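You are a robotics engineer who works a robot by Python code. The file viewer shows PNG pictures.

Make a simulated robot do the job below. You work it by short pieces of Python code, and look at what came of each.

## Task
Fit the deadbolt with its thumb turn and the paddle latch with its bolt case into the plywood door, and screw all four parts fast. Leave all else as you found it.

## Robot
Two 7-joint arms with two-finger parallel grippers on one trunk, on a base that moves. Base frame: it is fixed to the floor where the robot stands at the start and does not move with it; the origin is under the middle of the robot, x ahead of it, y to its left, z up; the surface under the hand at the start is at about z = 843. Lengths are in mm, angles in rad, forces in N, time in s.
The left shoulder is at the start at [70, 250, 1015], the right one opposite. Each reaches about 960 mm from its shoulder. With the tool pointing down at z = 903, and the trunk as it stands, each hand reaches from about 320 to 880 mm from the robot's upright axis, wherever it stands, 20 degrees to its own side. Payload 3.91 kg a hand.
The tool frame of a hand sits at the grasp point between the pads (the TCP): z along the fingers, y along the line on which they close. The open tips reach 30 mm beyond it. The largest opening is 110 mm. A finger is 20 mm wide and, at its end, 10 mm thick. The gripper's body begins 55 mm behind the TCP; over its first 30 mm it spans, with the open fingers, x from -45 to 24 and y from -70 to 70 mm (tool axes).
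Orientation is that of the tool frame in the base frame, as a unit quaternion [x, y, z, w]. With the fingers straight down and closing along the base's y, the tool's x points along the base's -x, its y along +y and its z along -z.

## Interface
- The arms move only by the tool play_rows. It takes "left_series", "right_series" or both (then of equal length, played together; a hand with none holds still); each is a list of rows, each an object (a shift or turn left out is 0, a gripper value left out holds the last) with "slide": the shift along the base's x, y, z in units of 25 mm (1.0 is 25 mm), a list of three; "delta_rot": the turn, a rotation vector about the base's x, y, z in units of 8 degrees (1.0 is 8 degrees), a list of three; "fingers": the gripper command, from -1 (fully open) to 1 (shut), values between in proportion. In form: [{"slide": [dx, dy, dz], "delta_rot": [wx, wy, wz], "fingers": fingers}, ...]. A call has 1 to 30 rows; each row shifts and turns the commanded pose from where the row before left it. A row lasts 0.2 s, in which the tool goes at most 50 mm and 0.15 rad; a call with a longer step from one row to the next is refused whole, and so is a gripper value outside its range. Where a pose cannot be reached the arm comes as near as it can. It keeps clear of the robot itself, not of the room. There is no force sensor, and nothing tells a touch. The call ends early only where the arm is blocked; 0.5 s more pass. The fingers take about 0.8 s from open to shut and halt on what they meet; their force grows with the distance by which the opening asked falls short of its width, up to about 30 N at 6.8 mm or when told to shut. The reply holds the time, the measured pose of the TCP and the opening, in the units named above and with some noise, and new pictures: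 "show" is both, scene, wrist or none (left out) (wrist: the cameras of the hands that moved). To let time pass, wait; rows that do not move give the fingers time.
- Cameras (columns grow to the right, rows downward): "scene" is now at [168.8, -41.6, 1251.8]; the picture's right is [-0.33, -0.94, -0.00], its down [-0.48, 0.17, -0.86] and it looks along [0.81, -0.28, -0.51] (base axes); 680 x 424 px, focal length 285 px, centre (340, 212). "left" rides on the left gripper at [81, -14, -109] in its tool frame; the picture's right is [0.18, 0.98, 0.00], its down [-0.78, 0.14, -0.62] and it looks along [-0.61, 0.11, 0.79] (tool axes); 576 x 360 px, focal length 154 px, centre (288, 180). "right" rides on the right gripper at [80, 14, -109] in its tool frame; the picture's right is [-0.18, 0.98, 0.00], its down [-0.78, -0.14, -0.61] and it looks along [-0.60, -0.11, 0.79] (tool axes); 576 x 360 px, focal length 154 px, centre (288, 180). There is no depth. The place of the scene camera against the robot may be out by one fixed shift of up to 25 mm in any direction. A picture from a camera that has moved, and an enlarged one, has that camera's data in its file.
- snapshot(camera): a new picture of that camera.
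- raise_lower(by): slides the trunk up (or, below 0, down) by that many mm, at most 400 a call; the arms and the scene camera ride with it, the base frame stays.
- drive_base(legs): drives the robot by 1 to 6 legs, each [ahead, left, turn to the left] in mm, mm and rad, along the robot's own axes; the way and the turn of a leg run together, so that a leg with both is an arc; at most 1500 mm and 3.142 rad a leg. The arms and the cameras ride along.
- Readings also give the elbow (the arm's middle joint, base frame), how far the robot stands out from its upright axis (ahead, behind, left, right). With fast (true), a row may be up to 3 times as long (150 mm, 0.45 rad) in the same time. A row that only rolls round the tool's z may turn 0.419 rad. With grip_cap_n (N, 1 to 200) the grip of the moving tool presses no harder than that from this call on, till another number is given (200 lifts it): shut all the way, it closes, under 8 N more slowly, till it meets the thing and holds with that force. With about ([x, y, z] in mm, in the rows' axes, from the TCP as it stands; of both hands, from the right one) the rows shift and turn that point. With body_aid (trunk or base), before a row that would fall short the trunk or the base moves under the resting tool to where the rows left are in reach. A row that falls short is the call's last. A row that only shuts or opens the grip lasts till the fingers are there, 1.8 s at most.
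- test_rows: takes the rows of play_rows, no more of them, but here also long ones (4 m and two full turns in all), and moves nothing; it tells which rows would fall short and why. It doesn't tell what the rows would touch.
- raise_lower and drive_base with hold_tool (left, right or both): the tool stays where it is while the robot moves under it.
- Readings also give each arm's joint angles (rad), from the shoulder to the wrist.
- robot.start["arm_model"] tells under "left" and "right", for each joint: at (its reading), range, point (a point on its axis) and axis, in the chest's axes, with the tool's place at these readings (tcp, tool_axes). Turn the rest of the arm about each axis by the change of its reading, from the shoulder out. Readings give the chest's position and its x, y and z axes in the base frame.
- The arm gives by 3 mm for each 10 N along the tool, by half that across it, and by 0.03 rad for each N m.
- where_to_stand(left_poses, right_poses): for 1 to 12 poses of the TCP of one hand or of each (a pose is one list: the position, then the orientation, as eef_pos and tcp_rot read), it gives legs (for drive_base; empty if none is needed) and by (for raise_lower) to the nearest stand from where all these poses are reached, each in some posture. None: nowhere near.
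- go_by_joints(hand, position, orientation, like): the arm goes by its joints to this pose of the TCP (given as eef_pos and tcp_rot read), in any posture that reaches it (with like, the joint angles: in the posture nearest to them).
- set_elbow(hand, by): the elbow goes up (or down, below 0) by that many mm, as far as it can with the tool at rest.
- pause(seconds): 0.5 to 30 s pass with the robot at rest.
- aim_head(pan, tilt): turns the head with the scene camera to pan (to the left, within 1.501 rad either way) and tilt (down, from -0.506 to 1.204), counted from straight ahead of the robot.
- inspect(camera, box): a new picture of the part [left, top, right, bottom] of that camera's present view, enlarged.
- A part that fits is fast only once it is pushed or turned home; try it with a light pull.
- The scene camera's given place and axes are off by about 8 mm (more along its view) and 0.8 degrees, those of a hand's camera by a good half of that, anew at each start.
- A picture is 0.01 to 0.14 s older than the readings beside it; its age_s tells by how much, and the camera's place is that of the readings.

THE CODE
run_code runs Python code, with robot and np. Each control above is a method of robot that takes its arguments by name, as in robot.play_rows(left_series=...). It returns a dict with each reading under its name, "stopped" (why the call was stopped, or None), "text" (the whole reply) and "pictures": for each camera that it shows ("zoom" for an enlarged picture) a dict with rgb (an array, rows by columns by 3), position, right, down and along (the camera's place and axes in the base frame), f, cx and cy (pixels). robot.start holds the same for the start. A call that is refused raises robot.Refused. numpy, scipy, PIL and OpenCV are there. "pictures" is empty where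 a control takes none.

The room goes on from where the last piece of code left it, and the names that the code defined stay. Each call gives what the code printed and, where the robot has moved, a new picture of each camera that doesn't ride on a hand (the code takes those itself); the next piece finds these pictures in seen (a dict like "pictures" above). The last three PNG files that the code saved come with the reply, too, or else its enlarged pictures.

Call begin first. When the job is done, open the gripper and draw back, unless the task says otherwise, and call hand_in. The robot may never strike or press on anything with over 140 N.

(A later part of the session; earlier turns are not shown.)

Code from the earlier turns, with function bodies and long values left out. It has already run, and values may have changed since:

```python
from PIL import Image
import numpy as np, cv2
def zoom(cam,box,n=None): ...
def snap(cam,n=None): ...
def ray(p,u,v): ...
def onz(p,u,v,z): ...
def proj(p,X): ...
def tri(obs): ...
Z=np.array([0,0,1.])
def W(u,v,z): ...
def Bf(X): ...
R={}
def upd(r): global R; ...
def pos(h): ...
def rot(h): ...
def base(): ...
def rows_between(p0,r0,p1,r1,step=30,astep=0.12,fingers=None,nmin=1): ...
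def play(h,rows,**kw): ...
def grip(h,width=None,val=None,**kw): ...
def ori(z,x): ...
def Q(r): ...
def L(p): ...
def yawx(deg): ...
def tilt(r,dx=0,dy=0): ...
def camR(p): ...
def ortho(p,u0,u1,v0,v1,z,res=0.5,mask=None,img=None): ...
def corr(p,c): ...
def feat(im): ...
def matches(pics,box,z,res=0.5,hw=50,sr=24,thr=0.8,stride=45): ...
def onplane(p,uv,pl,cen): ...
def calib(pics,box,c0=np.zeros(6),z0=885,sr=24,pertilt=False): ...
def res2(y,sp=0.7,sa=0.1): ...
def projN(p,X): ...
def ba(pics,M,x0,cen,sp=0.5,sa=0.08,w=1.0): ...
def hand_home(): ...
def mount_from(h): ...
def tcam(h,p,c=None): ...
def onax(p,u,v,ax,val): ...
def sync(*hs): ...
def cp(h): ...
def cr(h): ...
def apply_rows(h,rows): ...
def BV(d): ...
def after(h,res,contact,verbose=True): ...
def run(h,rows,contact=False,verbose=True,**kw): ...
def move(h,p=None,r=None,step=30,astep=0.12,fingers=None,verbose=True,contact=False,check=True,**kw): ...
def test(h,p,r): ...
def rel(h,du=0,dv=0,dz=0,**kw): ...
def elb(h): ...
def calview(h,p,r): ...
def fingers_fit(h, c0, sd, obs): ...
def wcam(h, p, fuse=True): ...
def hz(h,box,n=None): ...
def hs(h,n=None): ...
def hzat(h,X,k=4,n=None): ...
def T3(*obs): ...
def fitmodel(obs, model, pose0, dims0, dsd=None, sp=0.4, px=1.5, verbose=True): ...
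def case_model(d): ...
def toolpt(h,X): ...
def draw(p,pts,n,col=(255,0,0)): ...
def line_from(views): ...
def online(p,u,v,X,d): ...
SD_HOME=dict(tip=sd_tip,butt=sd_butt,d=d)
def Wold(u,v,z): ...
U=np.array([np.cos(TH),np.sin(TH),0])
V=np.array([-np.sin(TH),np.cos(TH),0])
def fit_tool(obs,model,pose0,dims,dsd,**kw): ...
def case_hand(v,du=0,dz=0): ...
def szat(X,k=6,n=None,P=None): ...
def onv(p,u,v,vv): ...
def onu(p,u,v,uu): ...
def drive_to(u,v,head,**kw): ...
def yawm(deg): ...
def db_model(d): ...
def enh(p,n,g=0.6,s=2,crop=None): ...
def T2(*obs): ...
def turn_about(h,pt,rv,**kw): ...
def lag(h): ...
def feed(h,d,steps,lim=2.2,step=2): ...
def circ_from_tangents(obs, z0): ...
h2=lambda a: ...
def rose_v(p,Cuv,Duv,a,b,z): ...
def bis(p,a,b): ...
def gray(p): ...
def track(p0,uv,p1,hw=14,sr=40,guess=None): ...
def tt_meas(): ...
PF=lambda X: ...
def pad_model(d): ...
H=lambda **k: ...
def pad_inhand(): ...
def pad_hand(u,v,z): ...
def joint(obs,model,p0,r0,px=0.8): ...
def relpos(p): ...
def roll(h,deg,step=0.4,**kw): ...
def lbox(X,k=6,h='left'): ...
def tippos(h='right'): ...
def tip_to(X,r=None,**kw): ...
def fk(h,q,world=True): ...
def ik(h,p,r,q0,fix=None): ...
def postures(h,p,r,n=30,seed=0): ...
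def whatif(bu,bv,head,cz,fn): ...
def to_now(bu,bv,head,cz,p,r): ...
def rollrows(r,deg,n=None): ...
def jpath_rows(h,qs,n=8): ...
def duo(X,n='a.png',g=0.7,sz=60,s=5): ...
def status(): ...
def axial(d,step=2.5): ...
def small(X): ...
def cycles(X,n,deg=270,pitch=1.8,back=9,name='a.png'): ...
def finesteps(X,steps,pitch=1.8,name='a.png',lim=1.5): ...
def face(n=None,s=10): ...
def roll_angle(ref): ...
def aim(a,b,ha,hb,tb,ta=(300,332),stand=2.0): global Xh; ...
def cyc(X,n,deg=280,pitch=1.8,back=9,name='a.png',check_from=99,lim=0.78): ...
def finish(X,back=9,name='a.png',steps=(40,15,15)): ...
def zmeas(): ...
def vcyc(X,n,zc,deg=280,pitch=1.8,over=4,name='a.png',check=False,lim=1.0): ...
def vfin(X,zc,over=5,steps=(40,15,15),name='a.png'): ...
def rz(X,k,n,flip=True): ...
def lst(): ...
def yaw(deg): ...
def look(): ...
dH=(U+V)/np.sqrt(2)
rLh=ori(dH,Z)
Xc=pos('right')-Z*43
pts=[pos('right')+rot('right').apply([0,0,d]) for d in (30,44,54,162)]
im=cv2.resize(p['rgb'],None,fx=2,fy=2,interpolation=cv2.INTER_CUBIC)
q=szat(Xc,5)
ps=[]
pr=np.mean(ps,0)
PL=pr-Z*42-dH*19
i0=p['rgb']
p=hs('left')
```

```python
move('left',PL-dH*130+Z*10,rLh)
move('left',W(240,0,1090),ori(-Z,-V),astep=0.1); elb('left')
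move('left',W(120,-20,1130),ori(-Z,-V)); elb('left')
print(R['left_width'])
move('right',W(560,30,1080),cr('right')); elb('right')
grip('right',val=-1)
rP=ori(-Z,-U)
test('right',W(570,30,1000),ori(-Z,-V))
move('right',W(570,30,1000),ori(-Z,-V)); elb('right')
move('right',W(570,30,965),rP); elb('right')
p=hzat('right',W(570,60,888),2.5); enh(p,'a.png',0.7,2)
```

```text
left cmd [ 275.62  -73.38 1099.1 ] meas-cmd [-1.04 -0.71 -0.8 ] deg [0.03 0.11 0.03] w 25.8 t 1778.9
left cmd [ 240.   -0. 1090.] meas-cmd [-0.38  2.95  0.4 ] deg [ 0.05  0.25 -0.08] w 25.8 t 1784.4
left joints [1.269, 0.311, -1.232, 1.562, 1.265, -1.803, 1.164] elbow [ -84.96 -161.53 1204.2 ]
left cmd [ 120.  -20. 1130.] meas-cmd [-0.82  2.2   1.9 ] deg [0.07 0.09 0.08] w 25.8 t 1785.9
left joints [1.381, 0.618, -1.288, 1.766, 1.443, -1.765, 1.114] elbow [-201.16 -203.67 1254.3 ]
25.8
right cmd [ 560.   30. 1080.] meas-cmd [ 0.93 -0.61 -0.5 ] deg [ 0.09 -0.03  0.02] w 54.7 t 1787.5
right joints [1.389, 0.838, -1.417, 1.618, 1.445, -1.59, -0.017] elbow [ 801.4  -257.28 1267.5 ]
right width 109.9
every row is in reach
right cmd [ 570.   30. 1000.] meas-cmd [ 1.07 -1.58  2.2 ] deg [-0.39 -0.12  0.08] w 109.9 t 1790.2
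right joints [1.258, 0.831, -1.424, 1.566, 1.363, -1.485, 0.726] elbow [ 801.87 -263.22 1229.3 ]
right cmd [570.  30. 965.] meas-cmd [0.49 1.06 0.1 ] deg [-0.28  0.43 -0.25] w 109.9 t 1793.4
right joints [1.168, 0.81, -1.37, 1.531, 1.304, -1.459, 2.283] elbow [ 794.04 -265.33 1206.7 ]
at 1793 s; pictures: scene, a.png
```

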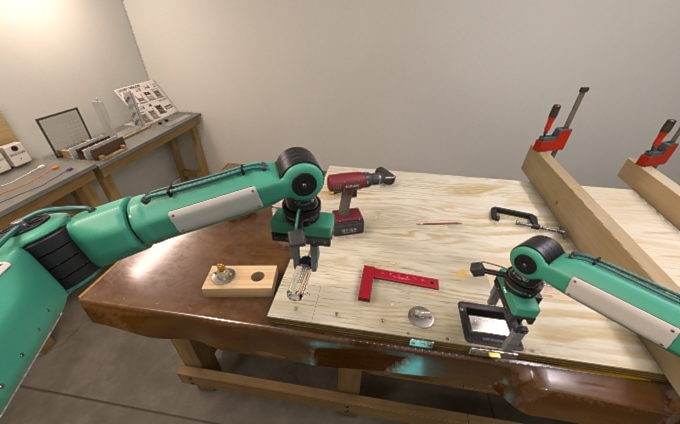

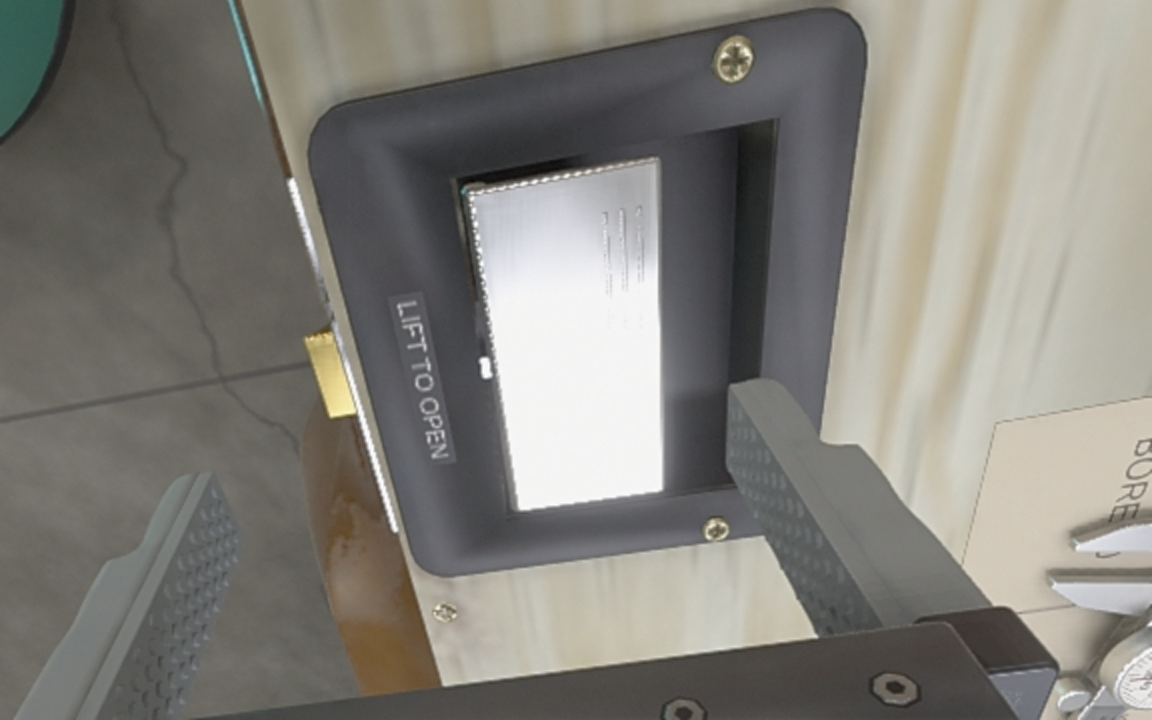

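```python
for n,(x,y) in dict(e1=(660,160),e2=(663,488),w1=(778,120),w2=(762,378),f1=(468,187),f2=(515,510),s1=(733,60),s2=(716,528)).items():
    print(n,Bf(onz(p,x/2,y/2,887.5 if n[0]!='s' else 890)))
vw=Bf(onz(p,762/2,378/2,887.5))[1]
print(Bf(onv(p,733/2,360/2,vw)), Bf(onv(p,738/2,130/2,vw)))
```

```text
e1 [525.46  82.25 887.5 ]
e2 [614.41  80.29 887.5 ]
w1 [522.28 108.1  887.5 ]
w2 [584.09 107.5  887.5 ]
f1 [522.83  38.36 887.5 ]
f2 [614.    35.97 887.5 ]
s1 [508.68  97.38 890.  ]
s2 [630.23  95.24 890.  ]
[590.76 107.5  860.08] [528.39 107.5  859.16]
at 1793 s; pictures: none, as the robot has not moved
```

```python
move('right',W(570,34,930),rP,step=8)
upd(robot.pause(seconds=0.5))
def pv(): return hzat('right',W(570,40,885),2.5)['rgb']
i0=pv()
move('right',W(570,34,906),rP,step=4); i1=pv()
Image.fromarray(np.hstack([i0,i1])).resize((1728,540),Image.BICUBIC).save('a.png')
```

```text
right cmd [570.  34. 930.] meas-cmd [ 0.16 -1.89  1.  ] deg [-0.28  0.43 -0.14] w 109.9 t 1794.7
right cmd [570.  34. 906.] meas-cmd [-0.47 -0.39 -1.3 ] deg [-0.22 -0.14 -0.14] w 109.9 t 1797.0
at 1797 s; pictures: scene, a.png
```

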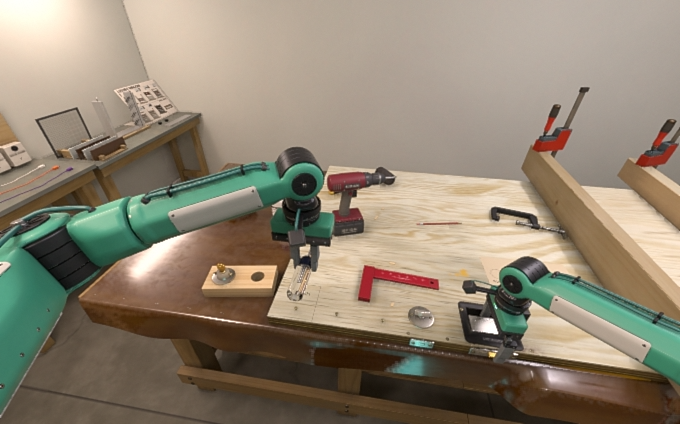

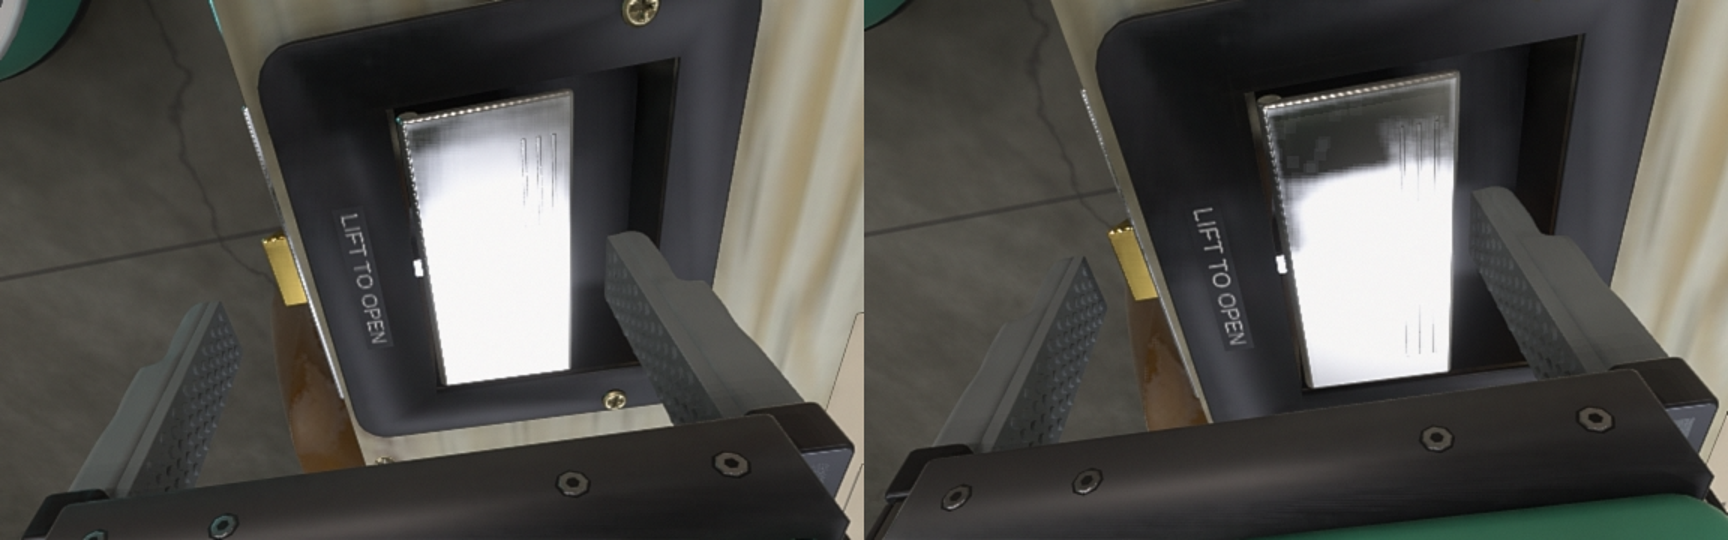

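```python
move('right',W(570,27,906),rP,step=2,contact=True)
move('right',W(570,23.5,906),rP,step=1.5,contact=True); i0=pv(); s0=szat(W(570,0,870),6)['rgb']
move('right',W(570,22.7,915),rP,step=2,contact=True); i1=pv(); s1=szat(W(570,0,870),6)['rgb']
Image.fromarray(np.hstack([i0,i1])).resize((1728,540),Image.BICUBIC).save('a.png')
Image.fromarray(np.hstack([s0,s1])).save('b.png')
```

```text
right cmd [570.  27. 906.] meas-cmd [-0.72  0.21  0.6 ] deg [-0.1  -0.13 -0.14] w 109.9 t 1798.1
right cmd [570.   23.5 906. ] meas-cmd [-0.65  3.42  0.5 ] deg [ 0.11  0.01 -0.14] w 109.9 t 1798.9
right cmd [570.   22.7 915. ] meas-cmd [ 1.37  3.84 -0.6 ] deg [ 0.24 -0.09  0.09] w 109.9 t 1800.2
at 1800 s; pictures: scene, a.png, b.png
```

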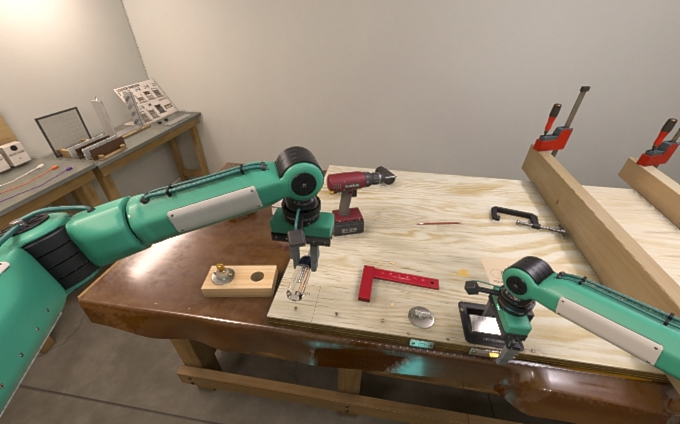

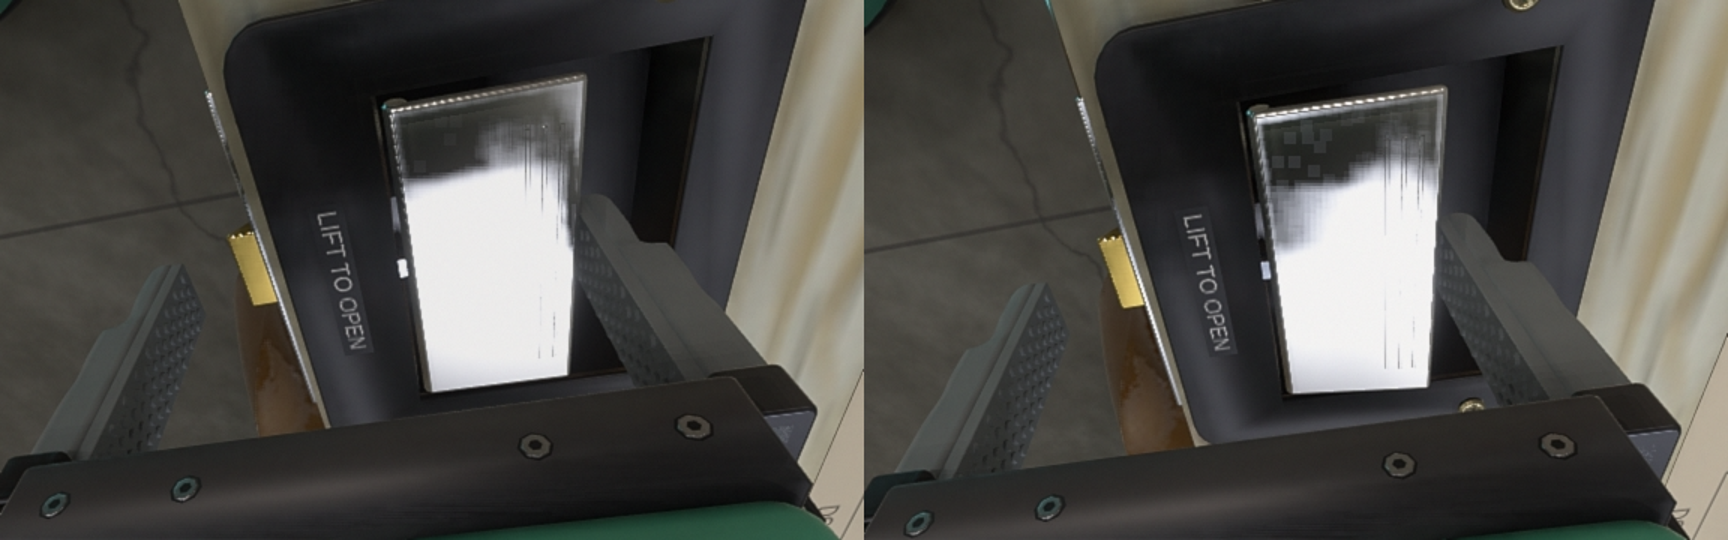

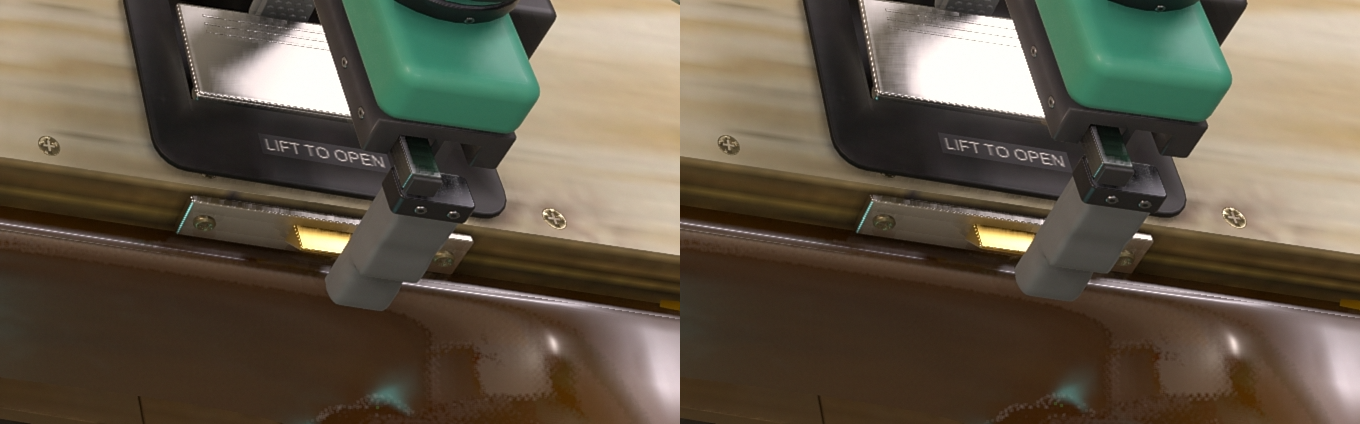

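```python
move('right',W(570,20.7,922),rP,step=2,contact=True); i2=pv(); s2=szat(W(570,0,870),6)['rgb']
Image.fromarray(np.hstack([i0,i2])).resize((1728,540),Image.BICUBIC).save('a.png')
Image.fromarray(np.hstack([s0,s2])).save('b.png')
```

```text
right cmd [570.   20.7 922. ] meas-cmd [-0.22  5.19 -1.1 ] deg [ 0.35 -0.08  0.09] w 110.0 t 1801.5
at 1801 s; pictures: scene, a.png, b.png
```

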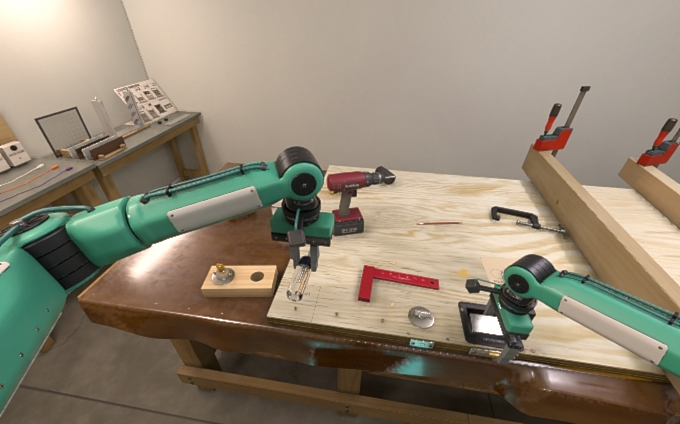

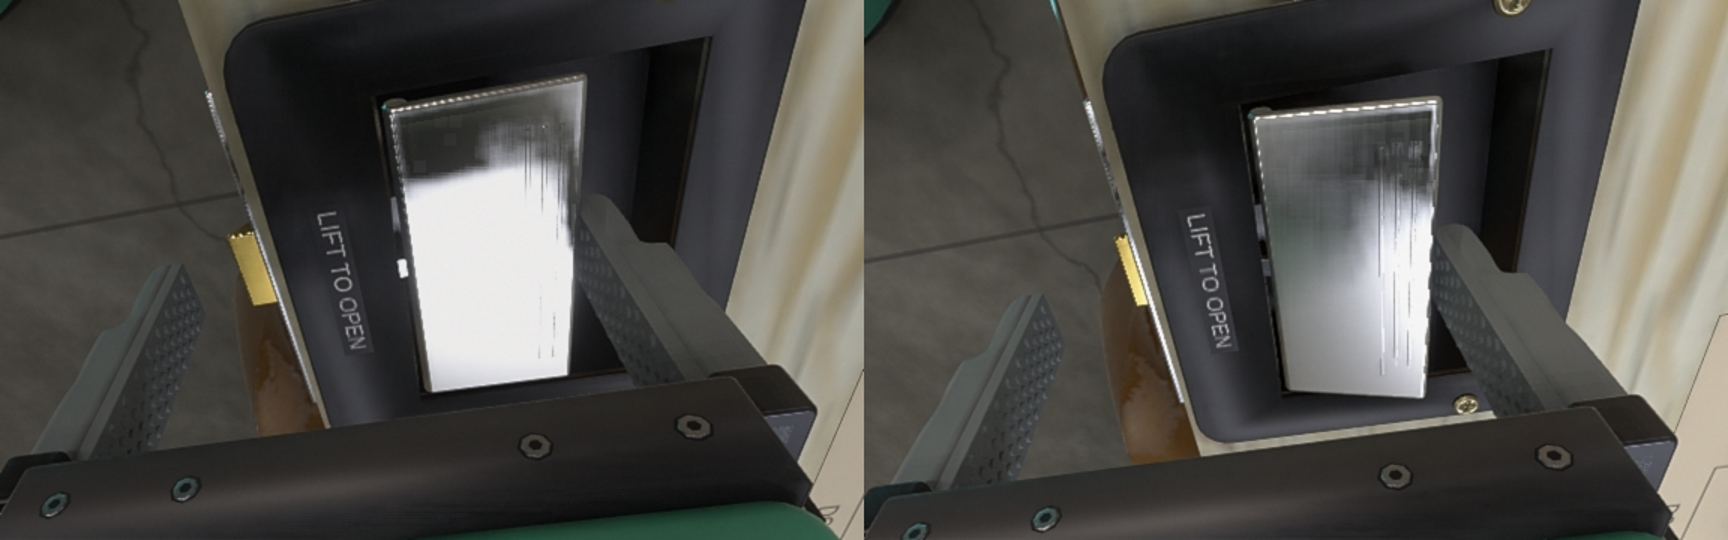

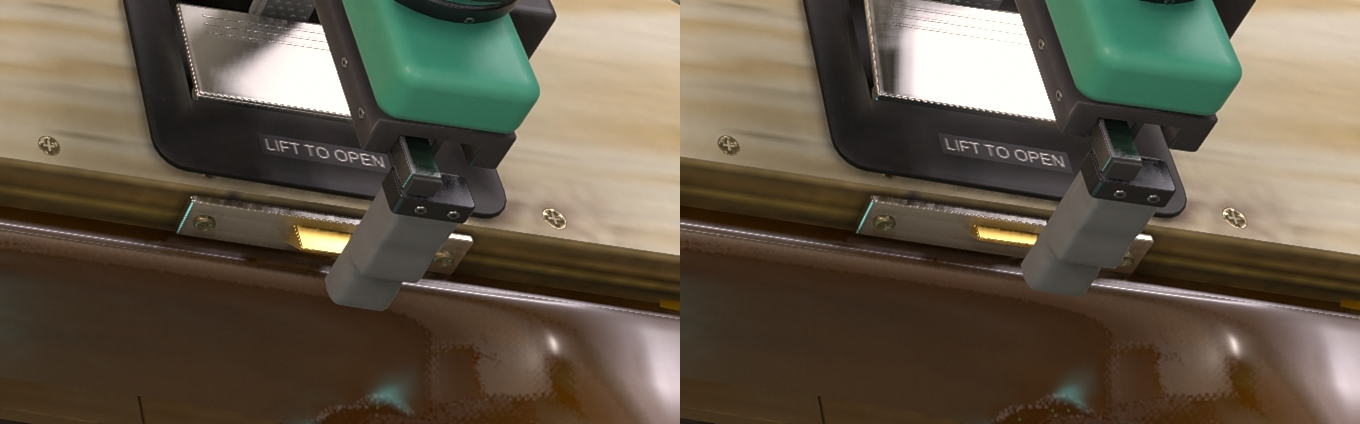

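```python
move('right',W(570,23,915),rP,step=2,contact=True)
move('right',W(570,25,907),rP,step=2,contact=True)
move('right',W(570,34,907),rP,step=3,contact=True); i3=pv()
move('right',W(570,34,960),rP,step=8,contact=True); sync('right')
s3=szat(W(570,0,870),6)['rgb']
Image.fromarray(np.hstack([i0,i3])).resize((1728,540),Image.BICUBIC).save('a.png')
Image.fromarray(np.hstack([s0,s3])).save('b.png')
```

```text
right cmd [570.  23. 915.] meas-cmd [0.94 3.65 1.1 ] deg [ 0.35 -0.08  0.09] w 109.9 t 1802.5
right cmd [570.  25. 907.] meas-cmd [1.37 2.05 2.6 ] deg [ 0.35 -0.08  0.09] w 109.9 t 1803.7
right cmd [570.  34. 907.] meas-cmd [1.13 0.27 0.7 ] deg [0.1  0.13 0.2 ] w 109.9 t 1804.6
right cmd [570.  34. 960.] meas-cmd [ 0.64 -1.27  2.  ] deg [0.23 0.02 0.2 ] w 109.9 t 1806.3
at 1806 s; pictures: scene, a.png, b.png
```

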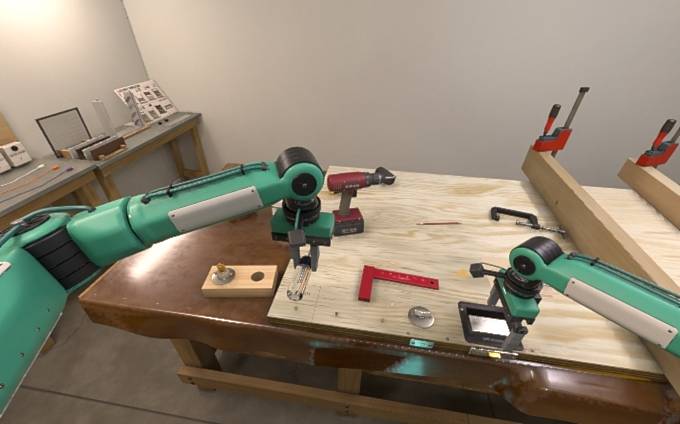

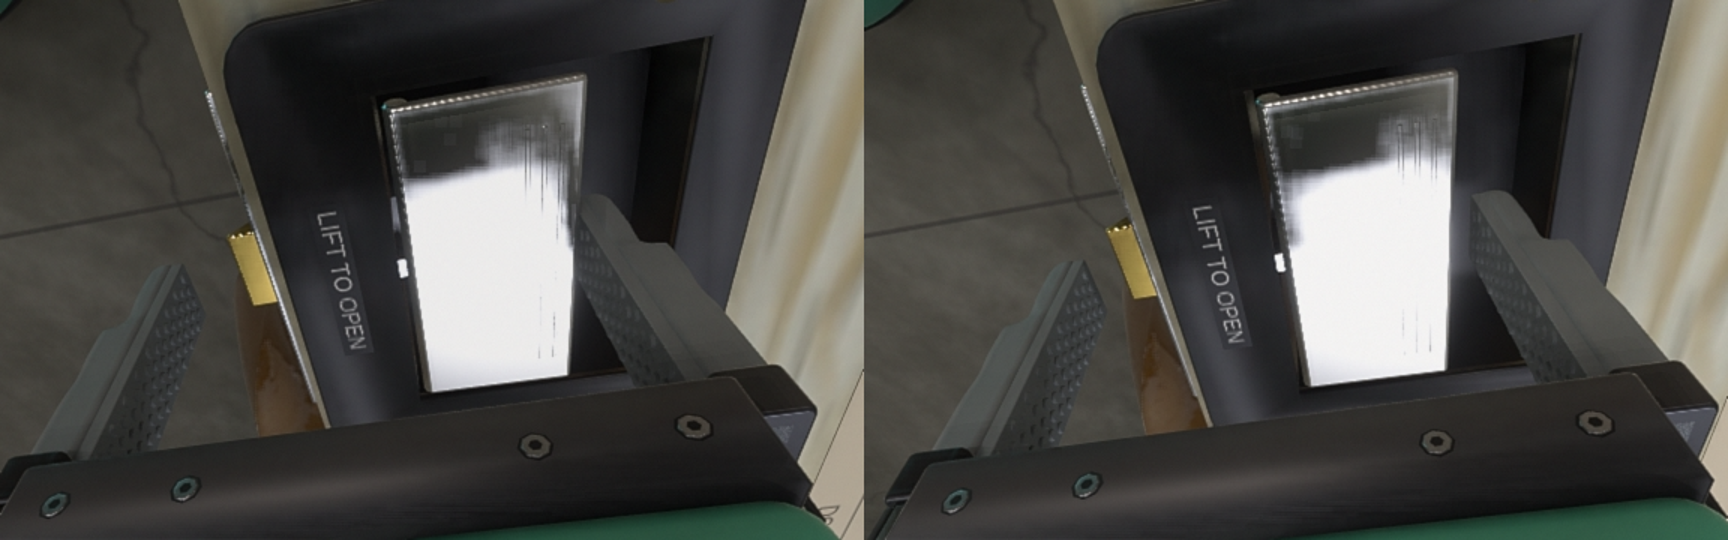

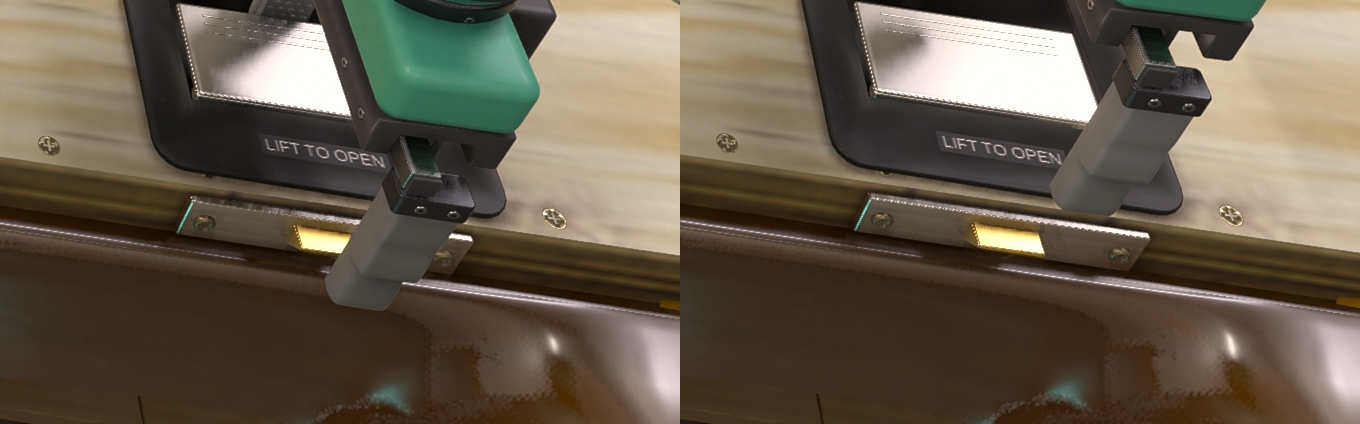

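```python
move('right',W(520,0,1100),rP)
move('right',W(450,-50,1200),ori(-Z,-V)); elb('right')
move('right',W(420,-60,1310),ori(-Z,-V)); elb('right')
move('left',W(120,-60,1320),ori(-Z,-V)); elb('left')
print({k:v for k,v in R.items() if k not in('pictures','text') and 'left_' not in k and 'right_' not in k})
print(R['text'][-700:])
route=[(100,1300),(-500,1340),(-970,1330),(-960,650),(-960,200),(-950,-60),(-858,-222),(-680,-480),(-350,-750)]
print([Bf(Wold(u,v,0))[:2].round() for u,v in route])
```

```text
right cmd [ 520.   -0. 1100.] meas-cmd [-1.12  1.11  0.5 ] deg [-0.22 -0.14 -0.03] w 109.9 t 1808.1
right cmd [ 450.  -50. 1200.] meas-cmd [-0.72  1.71  0.2 ] deg [-0.11  0.23 -0.24] w 109.9 t 1811.4
right joints [1.522, 0.73, -1.318, 1.869, 1.6, -1.789, 1.141] elbow [ 771.49 -220.9  1312.2 ]
right cmd [ 420.  -60. 1310.] meas-cmd [ 1.65  0.89 -1.1 ] deg [-0.09  0.07 -0.17] w 109.9 t 1812.8
right joints [1.862, 0.654, -1.457, 1.785, 1.866, -1.799, 1.182] elbow [ 744.61 -218.25 1414.4 ]
left cmd [ 120.  -60. 1320.] meas-cmd [0.34 1.52 0.8 ] deg [0.07 0.09 0.08] w 25.8 t 1814.6
left joints [1.89, 0.637, -1.457, 1.765, 1.883, -1.812, 1.18] elbow [-203.2  -217.83 1417.1 ]
{'stopped': None, 't': 1814.6, 'trunk travel left (down, up)': [-749.0, 191.0], 'robot x, y, heading': [1062.5, -1233.7, 1.355], 'stands out': [597.0, 290.0, 545.0, 551.0], 'chest position': [1064.1, -1222.8, 1311.3], 'chest axes': [[0.2122, 0.9772, -0.0041], [-0.9772, 0.2122, 0.0002], [0.001, 0.004, 1.0]], 'head pan, tilt': [0.15, 0.602], "left joints allow a turn about the tool's z of": [4.189, -1.92], "right joints allow a turn about the tool's z of": [1.92, -4.189]}
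Traceback (most recent call last):
  File "code211", line 6, in <module>
    print(R['text'][-700:])
          ~^^^^^^^^
KeyError: 'text'
at 1815 s; pictures: scene
```

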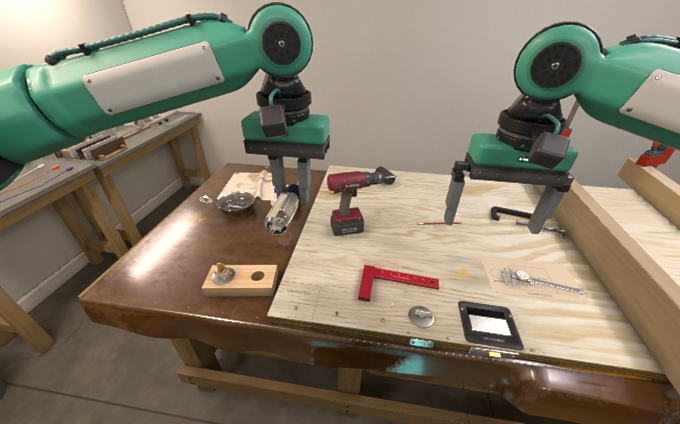

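```python
enh(szat(W(490,40,880),3.5),'c.png',0.9,2)
route=[(100,1300),(-500,1340),(-970,1330),(-960,650),(-960,200),(-950,-60),(-858,-222),(-680,-480),(-350,-750)]
RT=[Bf(Wold(u,v,0))[:2].round() for u,v in route]; print(RT)
r=drive_to(230,-740,np.pi/2); print(r['stopped'])
r=upd(robot.aim_head(pan=1.35,tilt=0.65)); Image.fromarray(r['pictures']['scene']['rgb']).resize((1360,848)).save('a.png')
```

```text
[array([ 133., 1295.]), array([-465., 1350.]), array([-936., 1352.]), array([-943.,  672.]), array([-955.,  222.]), array([-952.,  -38.]), array([-864., -202.]), array([-693., -465.]), array([-370., -743.])]
base [ 227.15 -734.52    0.  ] 1.57
None
at 1818 s; pictures: scene, c.png, a.png
```

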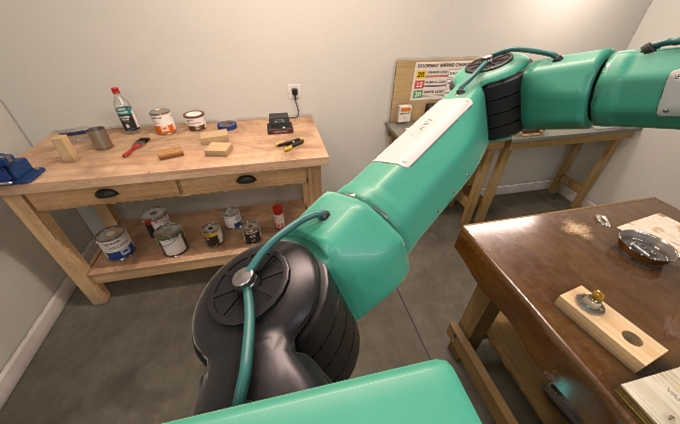

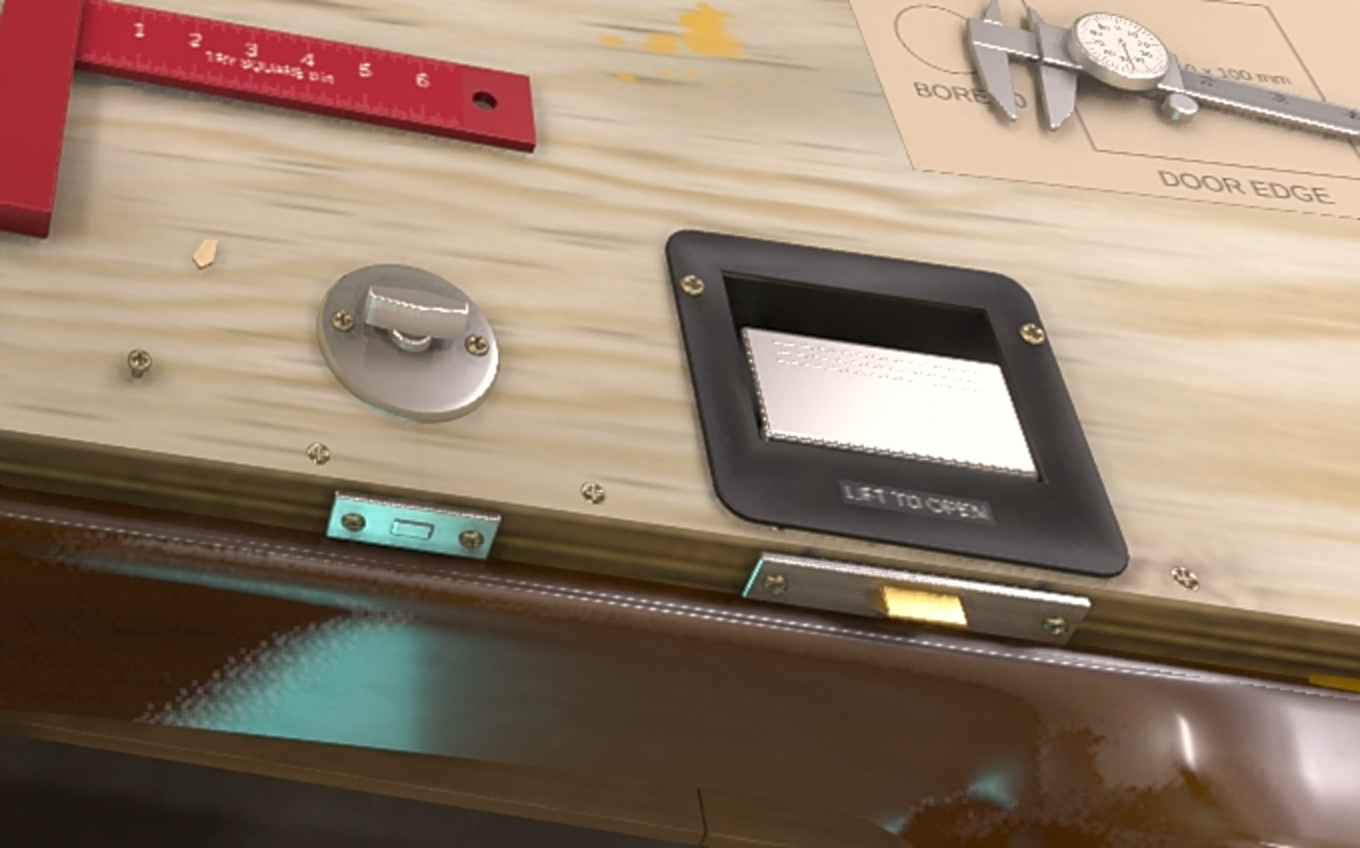

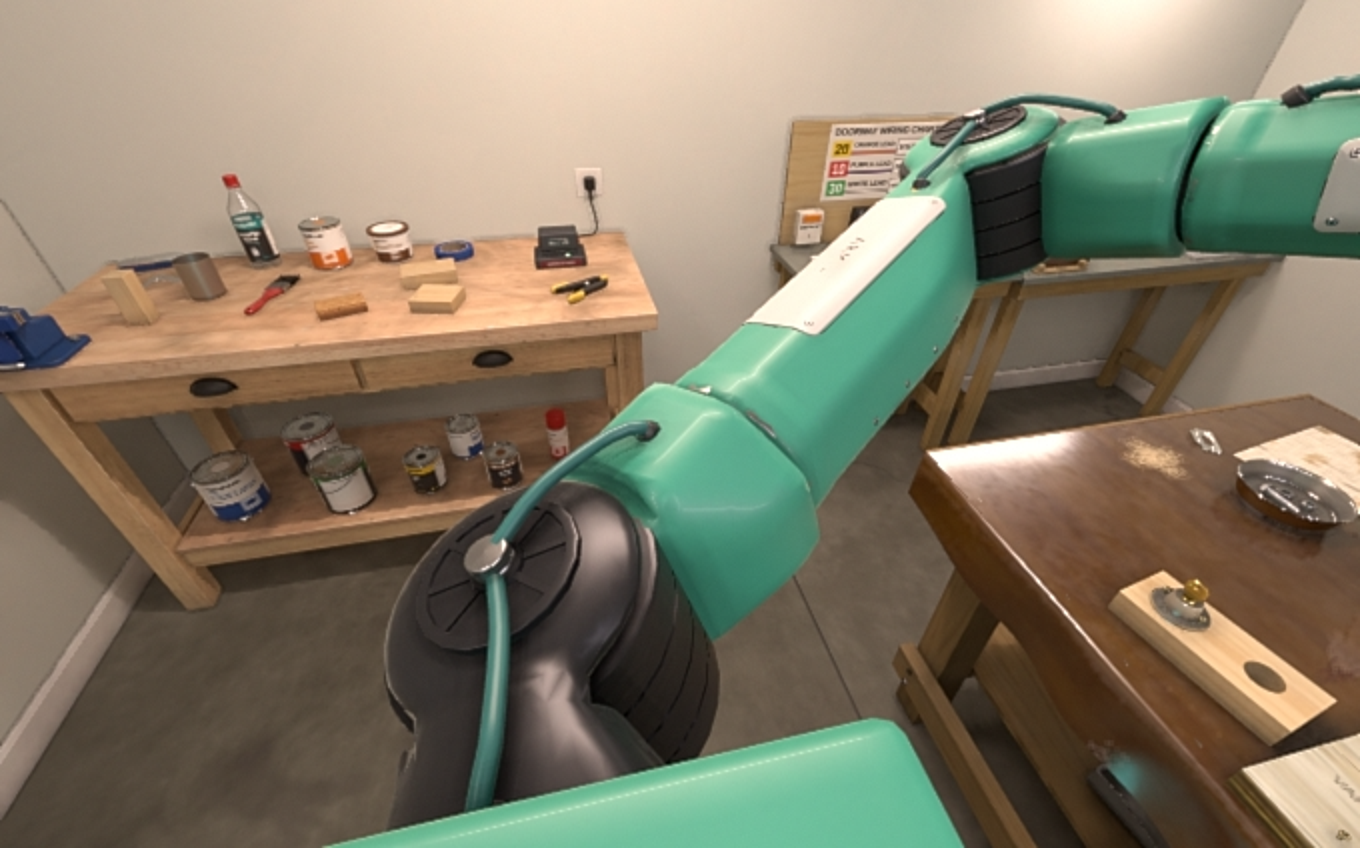

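```python
r=drive_to(-370,-743,np.pi/2); print(r['stopped'])
r=upd(robot.aim_head(pan=0.95,tilt=0.75)); p=r['pictures']['scene']; Image.fromarray(p['rgb']).resize((1360,848)).save('a.png')
```

```text
base [-376.72 -744.9     0.  ] 1.574
None
at 1823 s; pictures: scene, a.png
```

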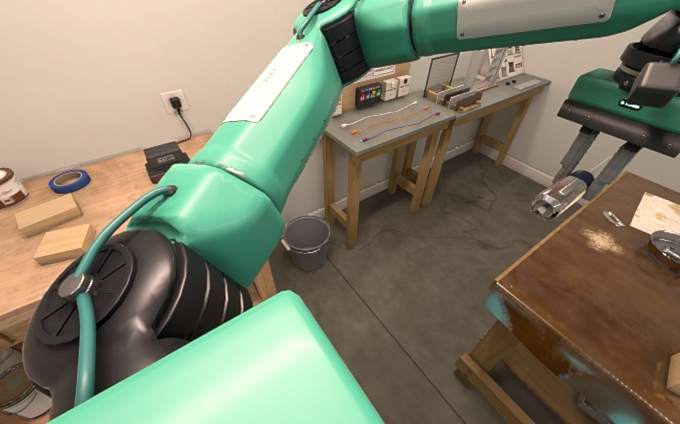

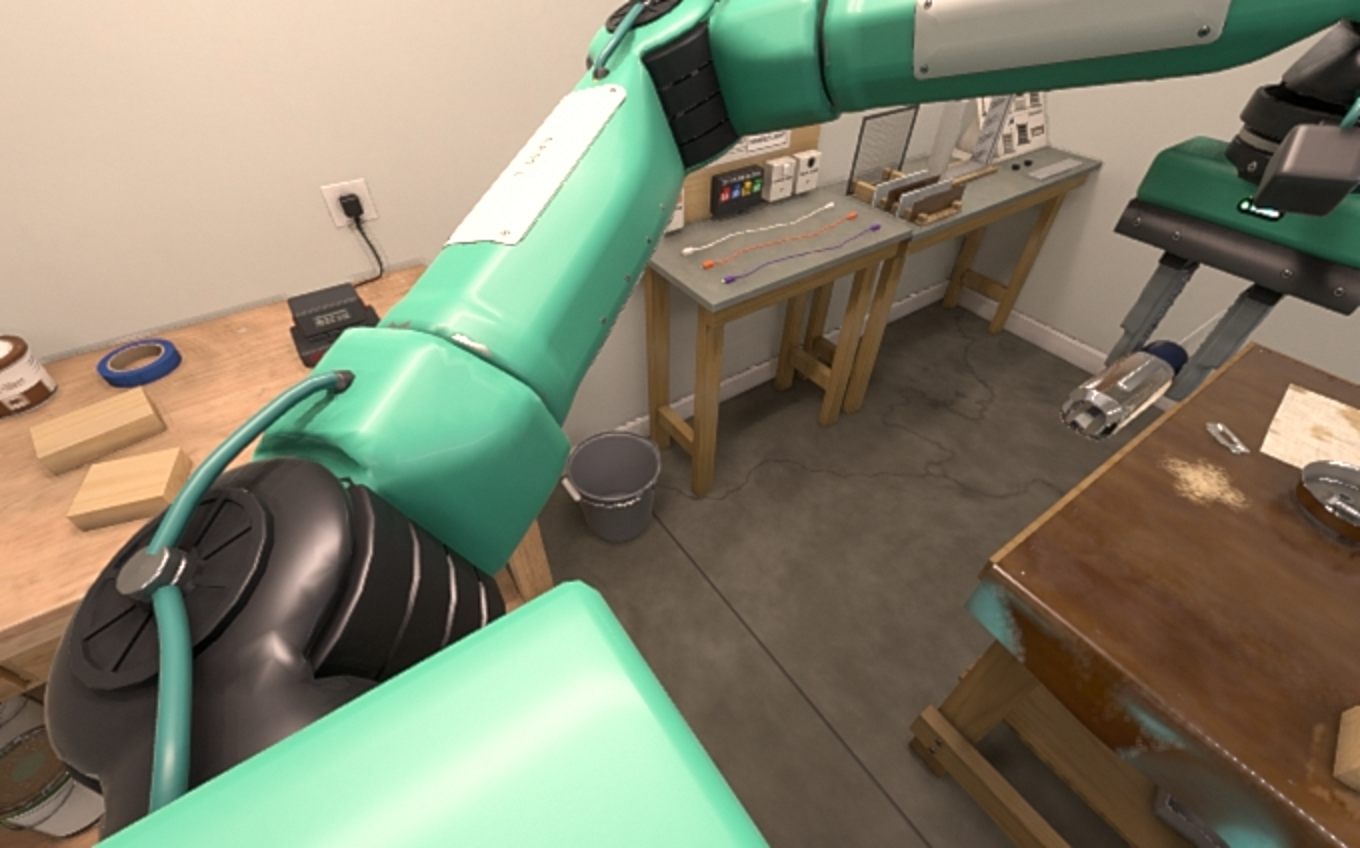

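```python
print(Bf(onz(p,992/2,562/2,849)), Bf(onz(p,935/2,775/2,0)), Bf(onz(p,700/2,492/2,0)), Bf(onz(p,620/2,535/2,0)))
HS=-np.pi/2-0.026
b=Bf(base()[:2]); r=drive_to(b[0],b[1],0); print(r['stopped'])
b=Bf(base()[:2]); r=drive_to(b[0],b[1],HS); print(r['stopped'])
r=drive_to(-693,-465,HS); print(r['stopped'])
r=upd(robot.aim_head(pan=-1.3,tilt=1.1)); p=r['pictures']['scene']; Image.fromarray(p['rgb']).save('a.png')
p=hs('left'); Image.fromarray(p['rgb']).resize((1152,720)).save('b.png')
```

```text
[-579.64  -24.13  849.  ] [-459.41   98.74    0.  ] [-1472.09   163.95     0.  ] [-1477.38  -154.51     0.  ]
base [-373.12 -746.88    0.  ] 0.033
None
base [-372.14 -745.75    0.  ] -1.647
None
base [-705.93 -460.02    0.  ] -1.594
None
at 1838 s; pictures: scene, a.png, b.png
```

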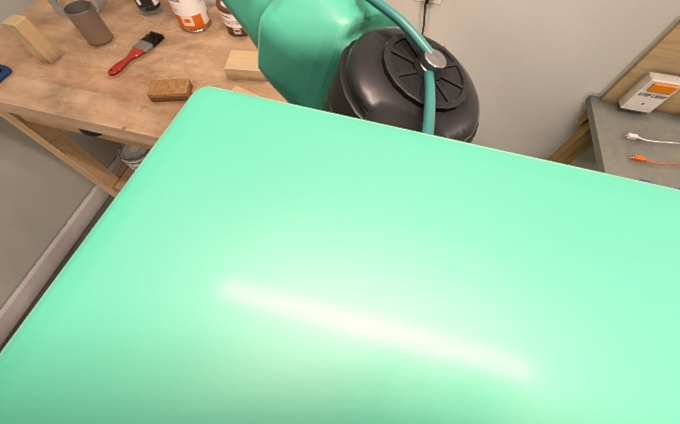

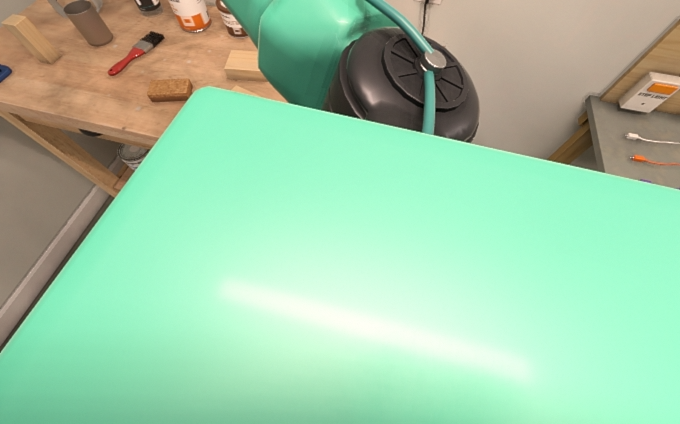

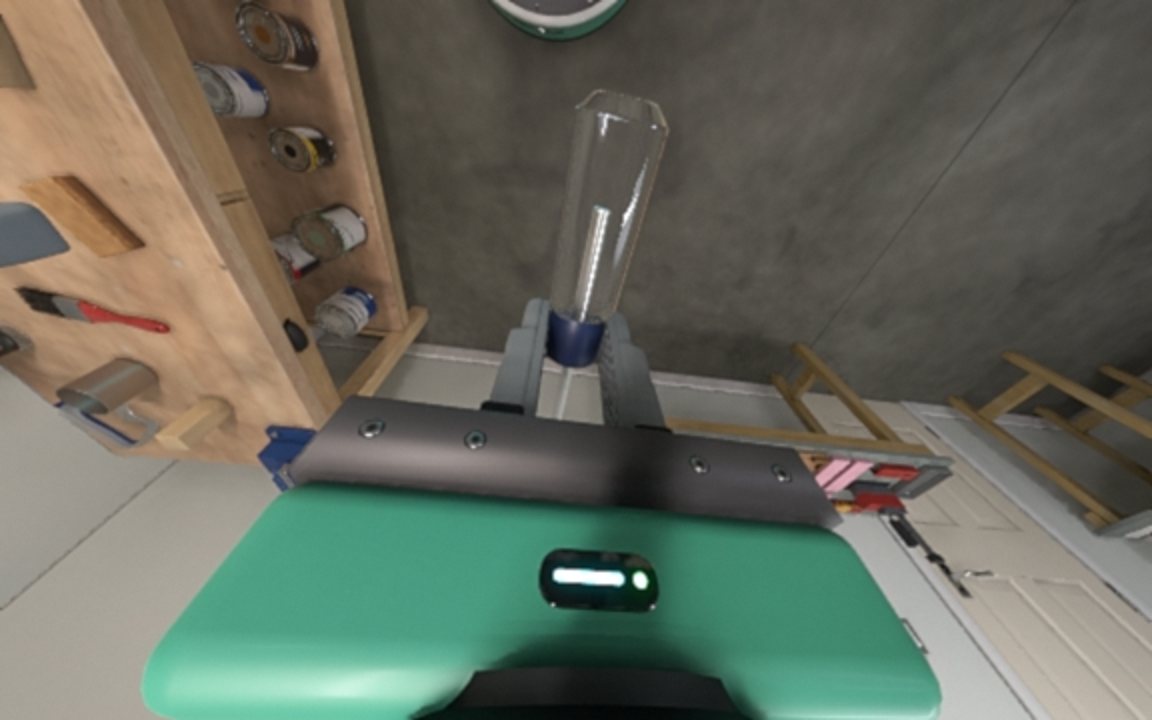

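```python
upd(robot.aim_head(pan=0,tilt=0.9))
for u,v in [(-790,-320),(-866,-202),(-952,-38),(-955,222),(-945,672)]:
    r=drive_to(u,v,HS)
    if r['stopped']: print(r['text']); break
```

```text
base [-788.18 -320.3     0.  ] -1.596
base [-864.72 -204.51    0.  ] -1.595
base [-949.81  -36.14    0.  ] -1.597
base [-958.21  218.18    0.  ] -1.602
base [-945.18  667.7     0.  ] -1.605
at 1851 s; pictures: scene
```

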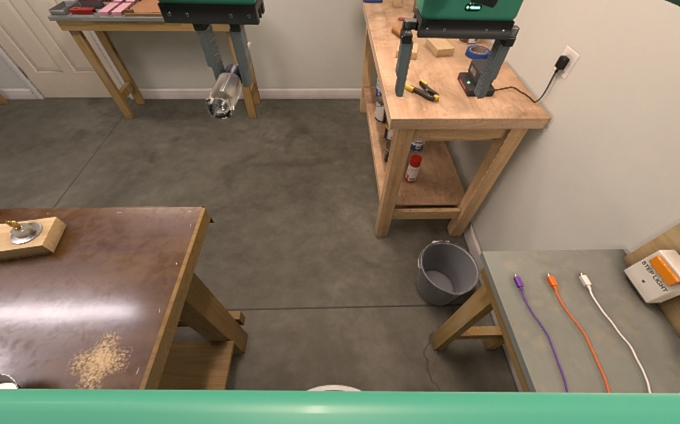

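```python
r=upd(robot.aim_head(pan=-1.5,tilt=0.35)); p=r['pictures']['scene']; Image.fromarray(p['rgb']).resize((1360,848)).save('a.png'); PA=p
elb('right'); print(Bf(p['position']))
```

```text
right joints [1.874, 0.654, -1.464, 1.782, 1.873, -1.798, 1.178] elbow [-1435.17   302.82  1410.  ]
[-1072.02   610.46  1571.9 ]
at 1853 s; pictures: scene, a.png
```

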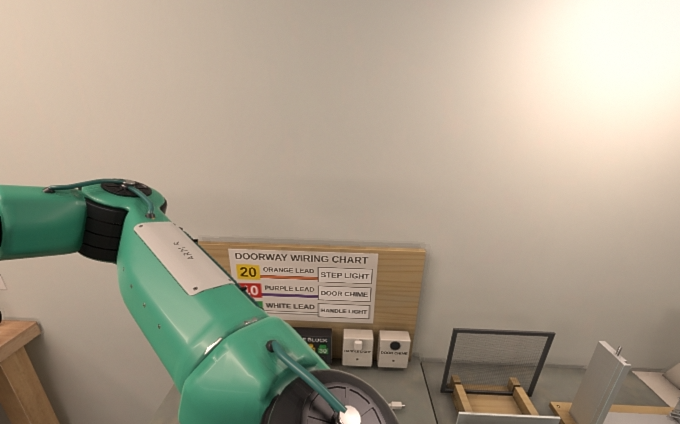

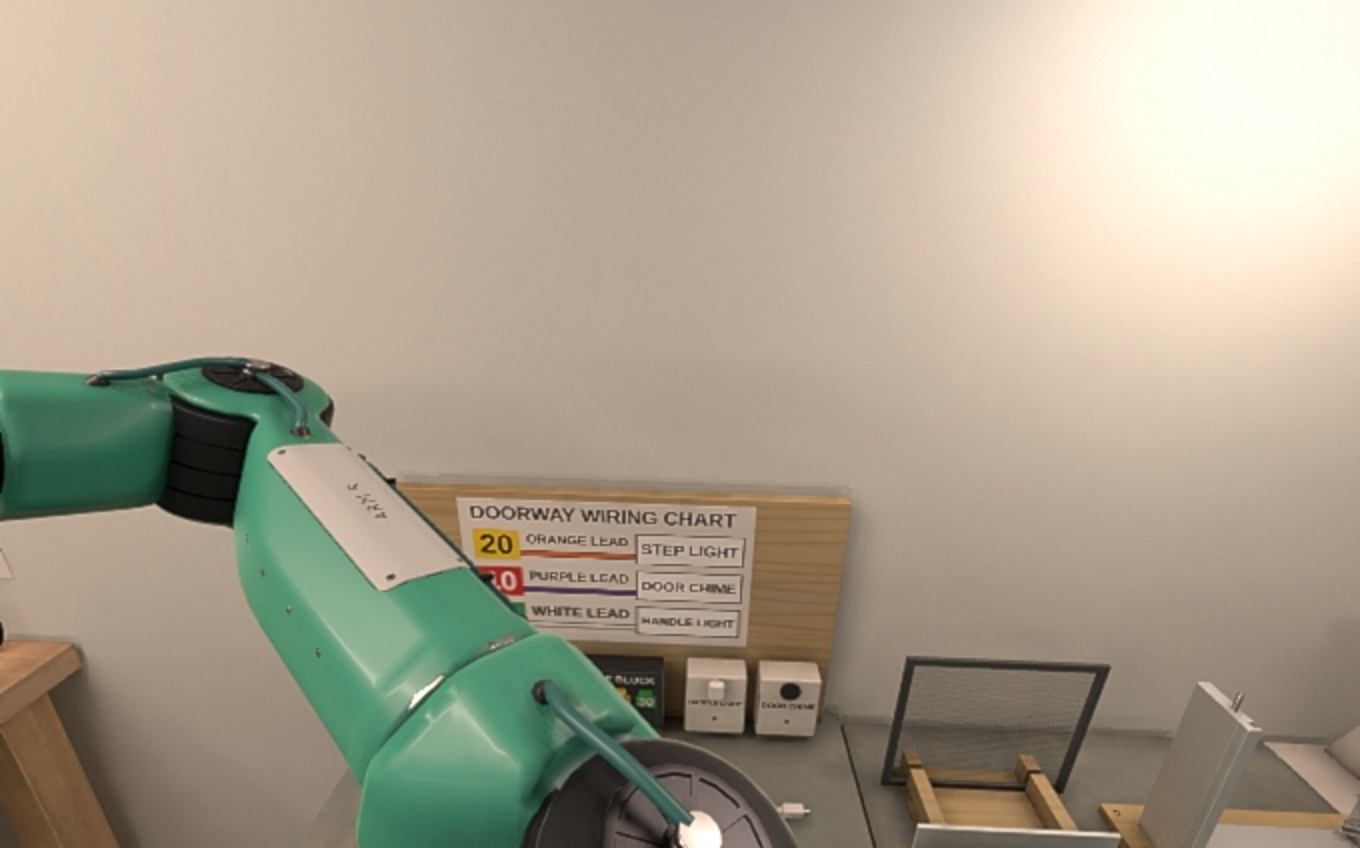

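```python
upd(robot.aim_head(pan=0.5,tilt=0.7))
for u,v in [(-936,1352),(-465,1350),(133,1295)]:
    r=drive_to(u,v,HS)
    if r['stopped']: print(r['text']); break
elb('left'); print(Bf(SD_HOME['tip']),Bf(SD_HOME['butt']),Bf(SD_HOME['grasp'][0]))
r=upd(robot.aim_head(pan=0.6,tilt=0.8)); p=r['pictures']['scene']
im=cv2.resize(p['rgb'],None,fx=2,fy=2,interpolation=cv2.INTER_CUBIC)
for X in (SD_HOME['tip'],SD_HOME['butt']):
    u=proj(p,X)*2; cv2.circle(im,(int(u[0]),int(u[1])),4,(255,0,0),-1)
Image.fromarray(im).save('a.png')
p=robot.start['pictures']['scene']; im=cv2.resize(p['rgb'],None,fx=2,fy=2,interpolation=cv2.INTER_CUBIC); Image.fromarray(im).save('b.png')
```

```text
base [-942.49 1350.34    0.  ] -1.585
base [-459.42 1350.54    0.  ] -1.583
base [ 150.01 1293.46    0.  ] -1.609
left joints [1.888, 0.637, -1.457, 1.766, 1.881, -1.812, 1.18] elbow [ 608.03  894.73 1419.4 ]
[592.11 623.83 896.97] [596.47 832.41 902.87] [594.46 743.03 918.82]
at 1868 s; pictures: scene, a.png, b.png
```

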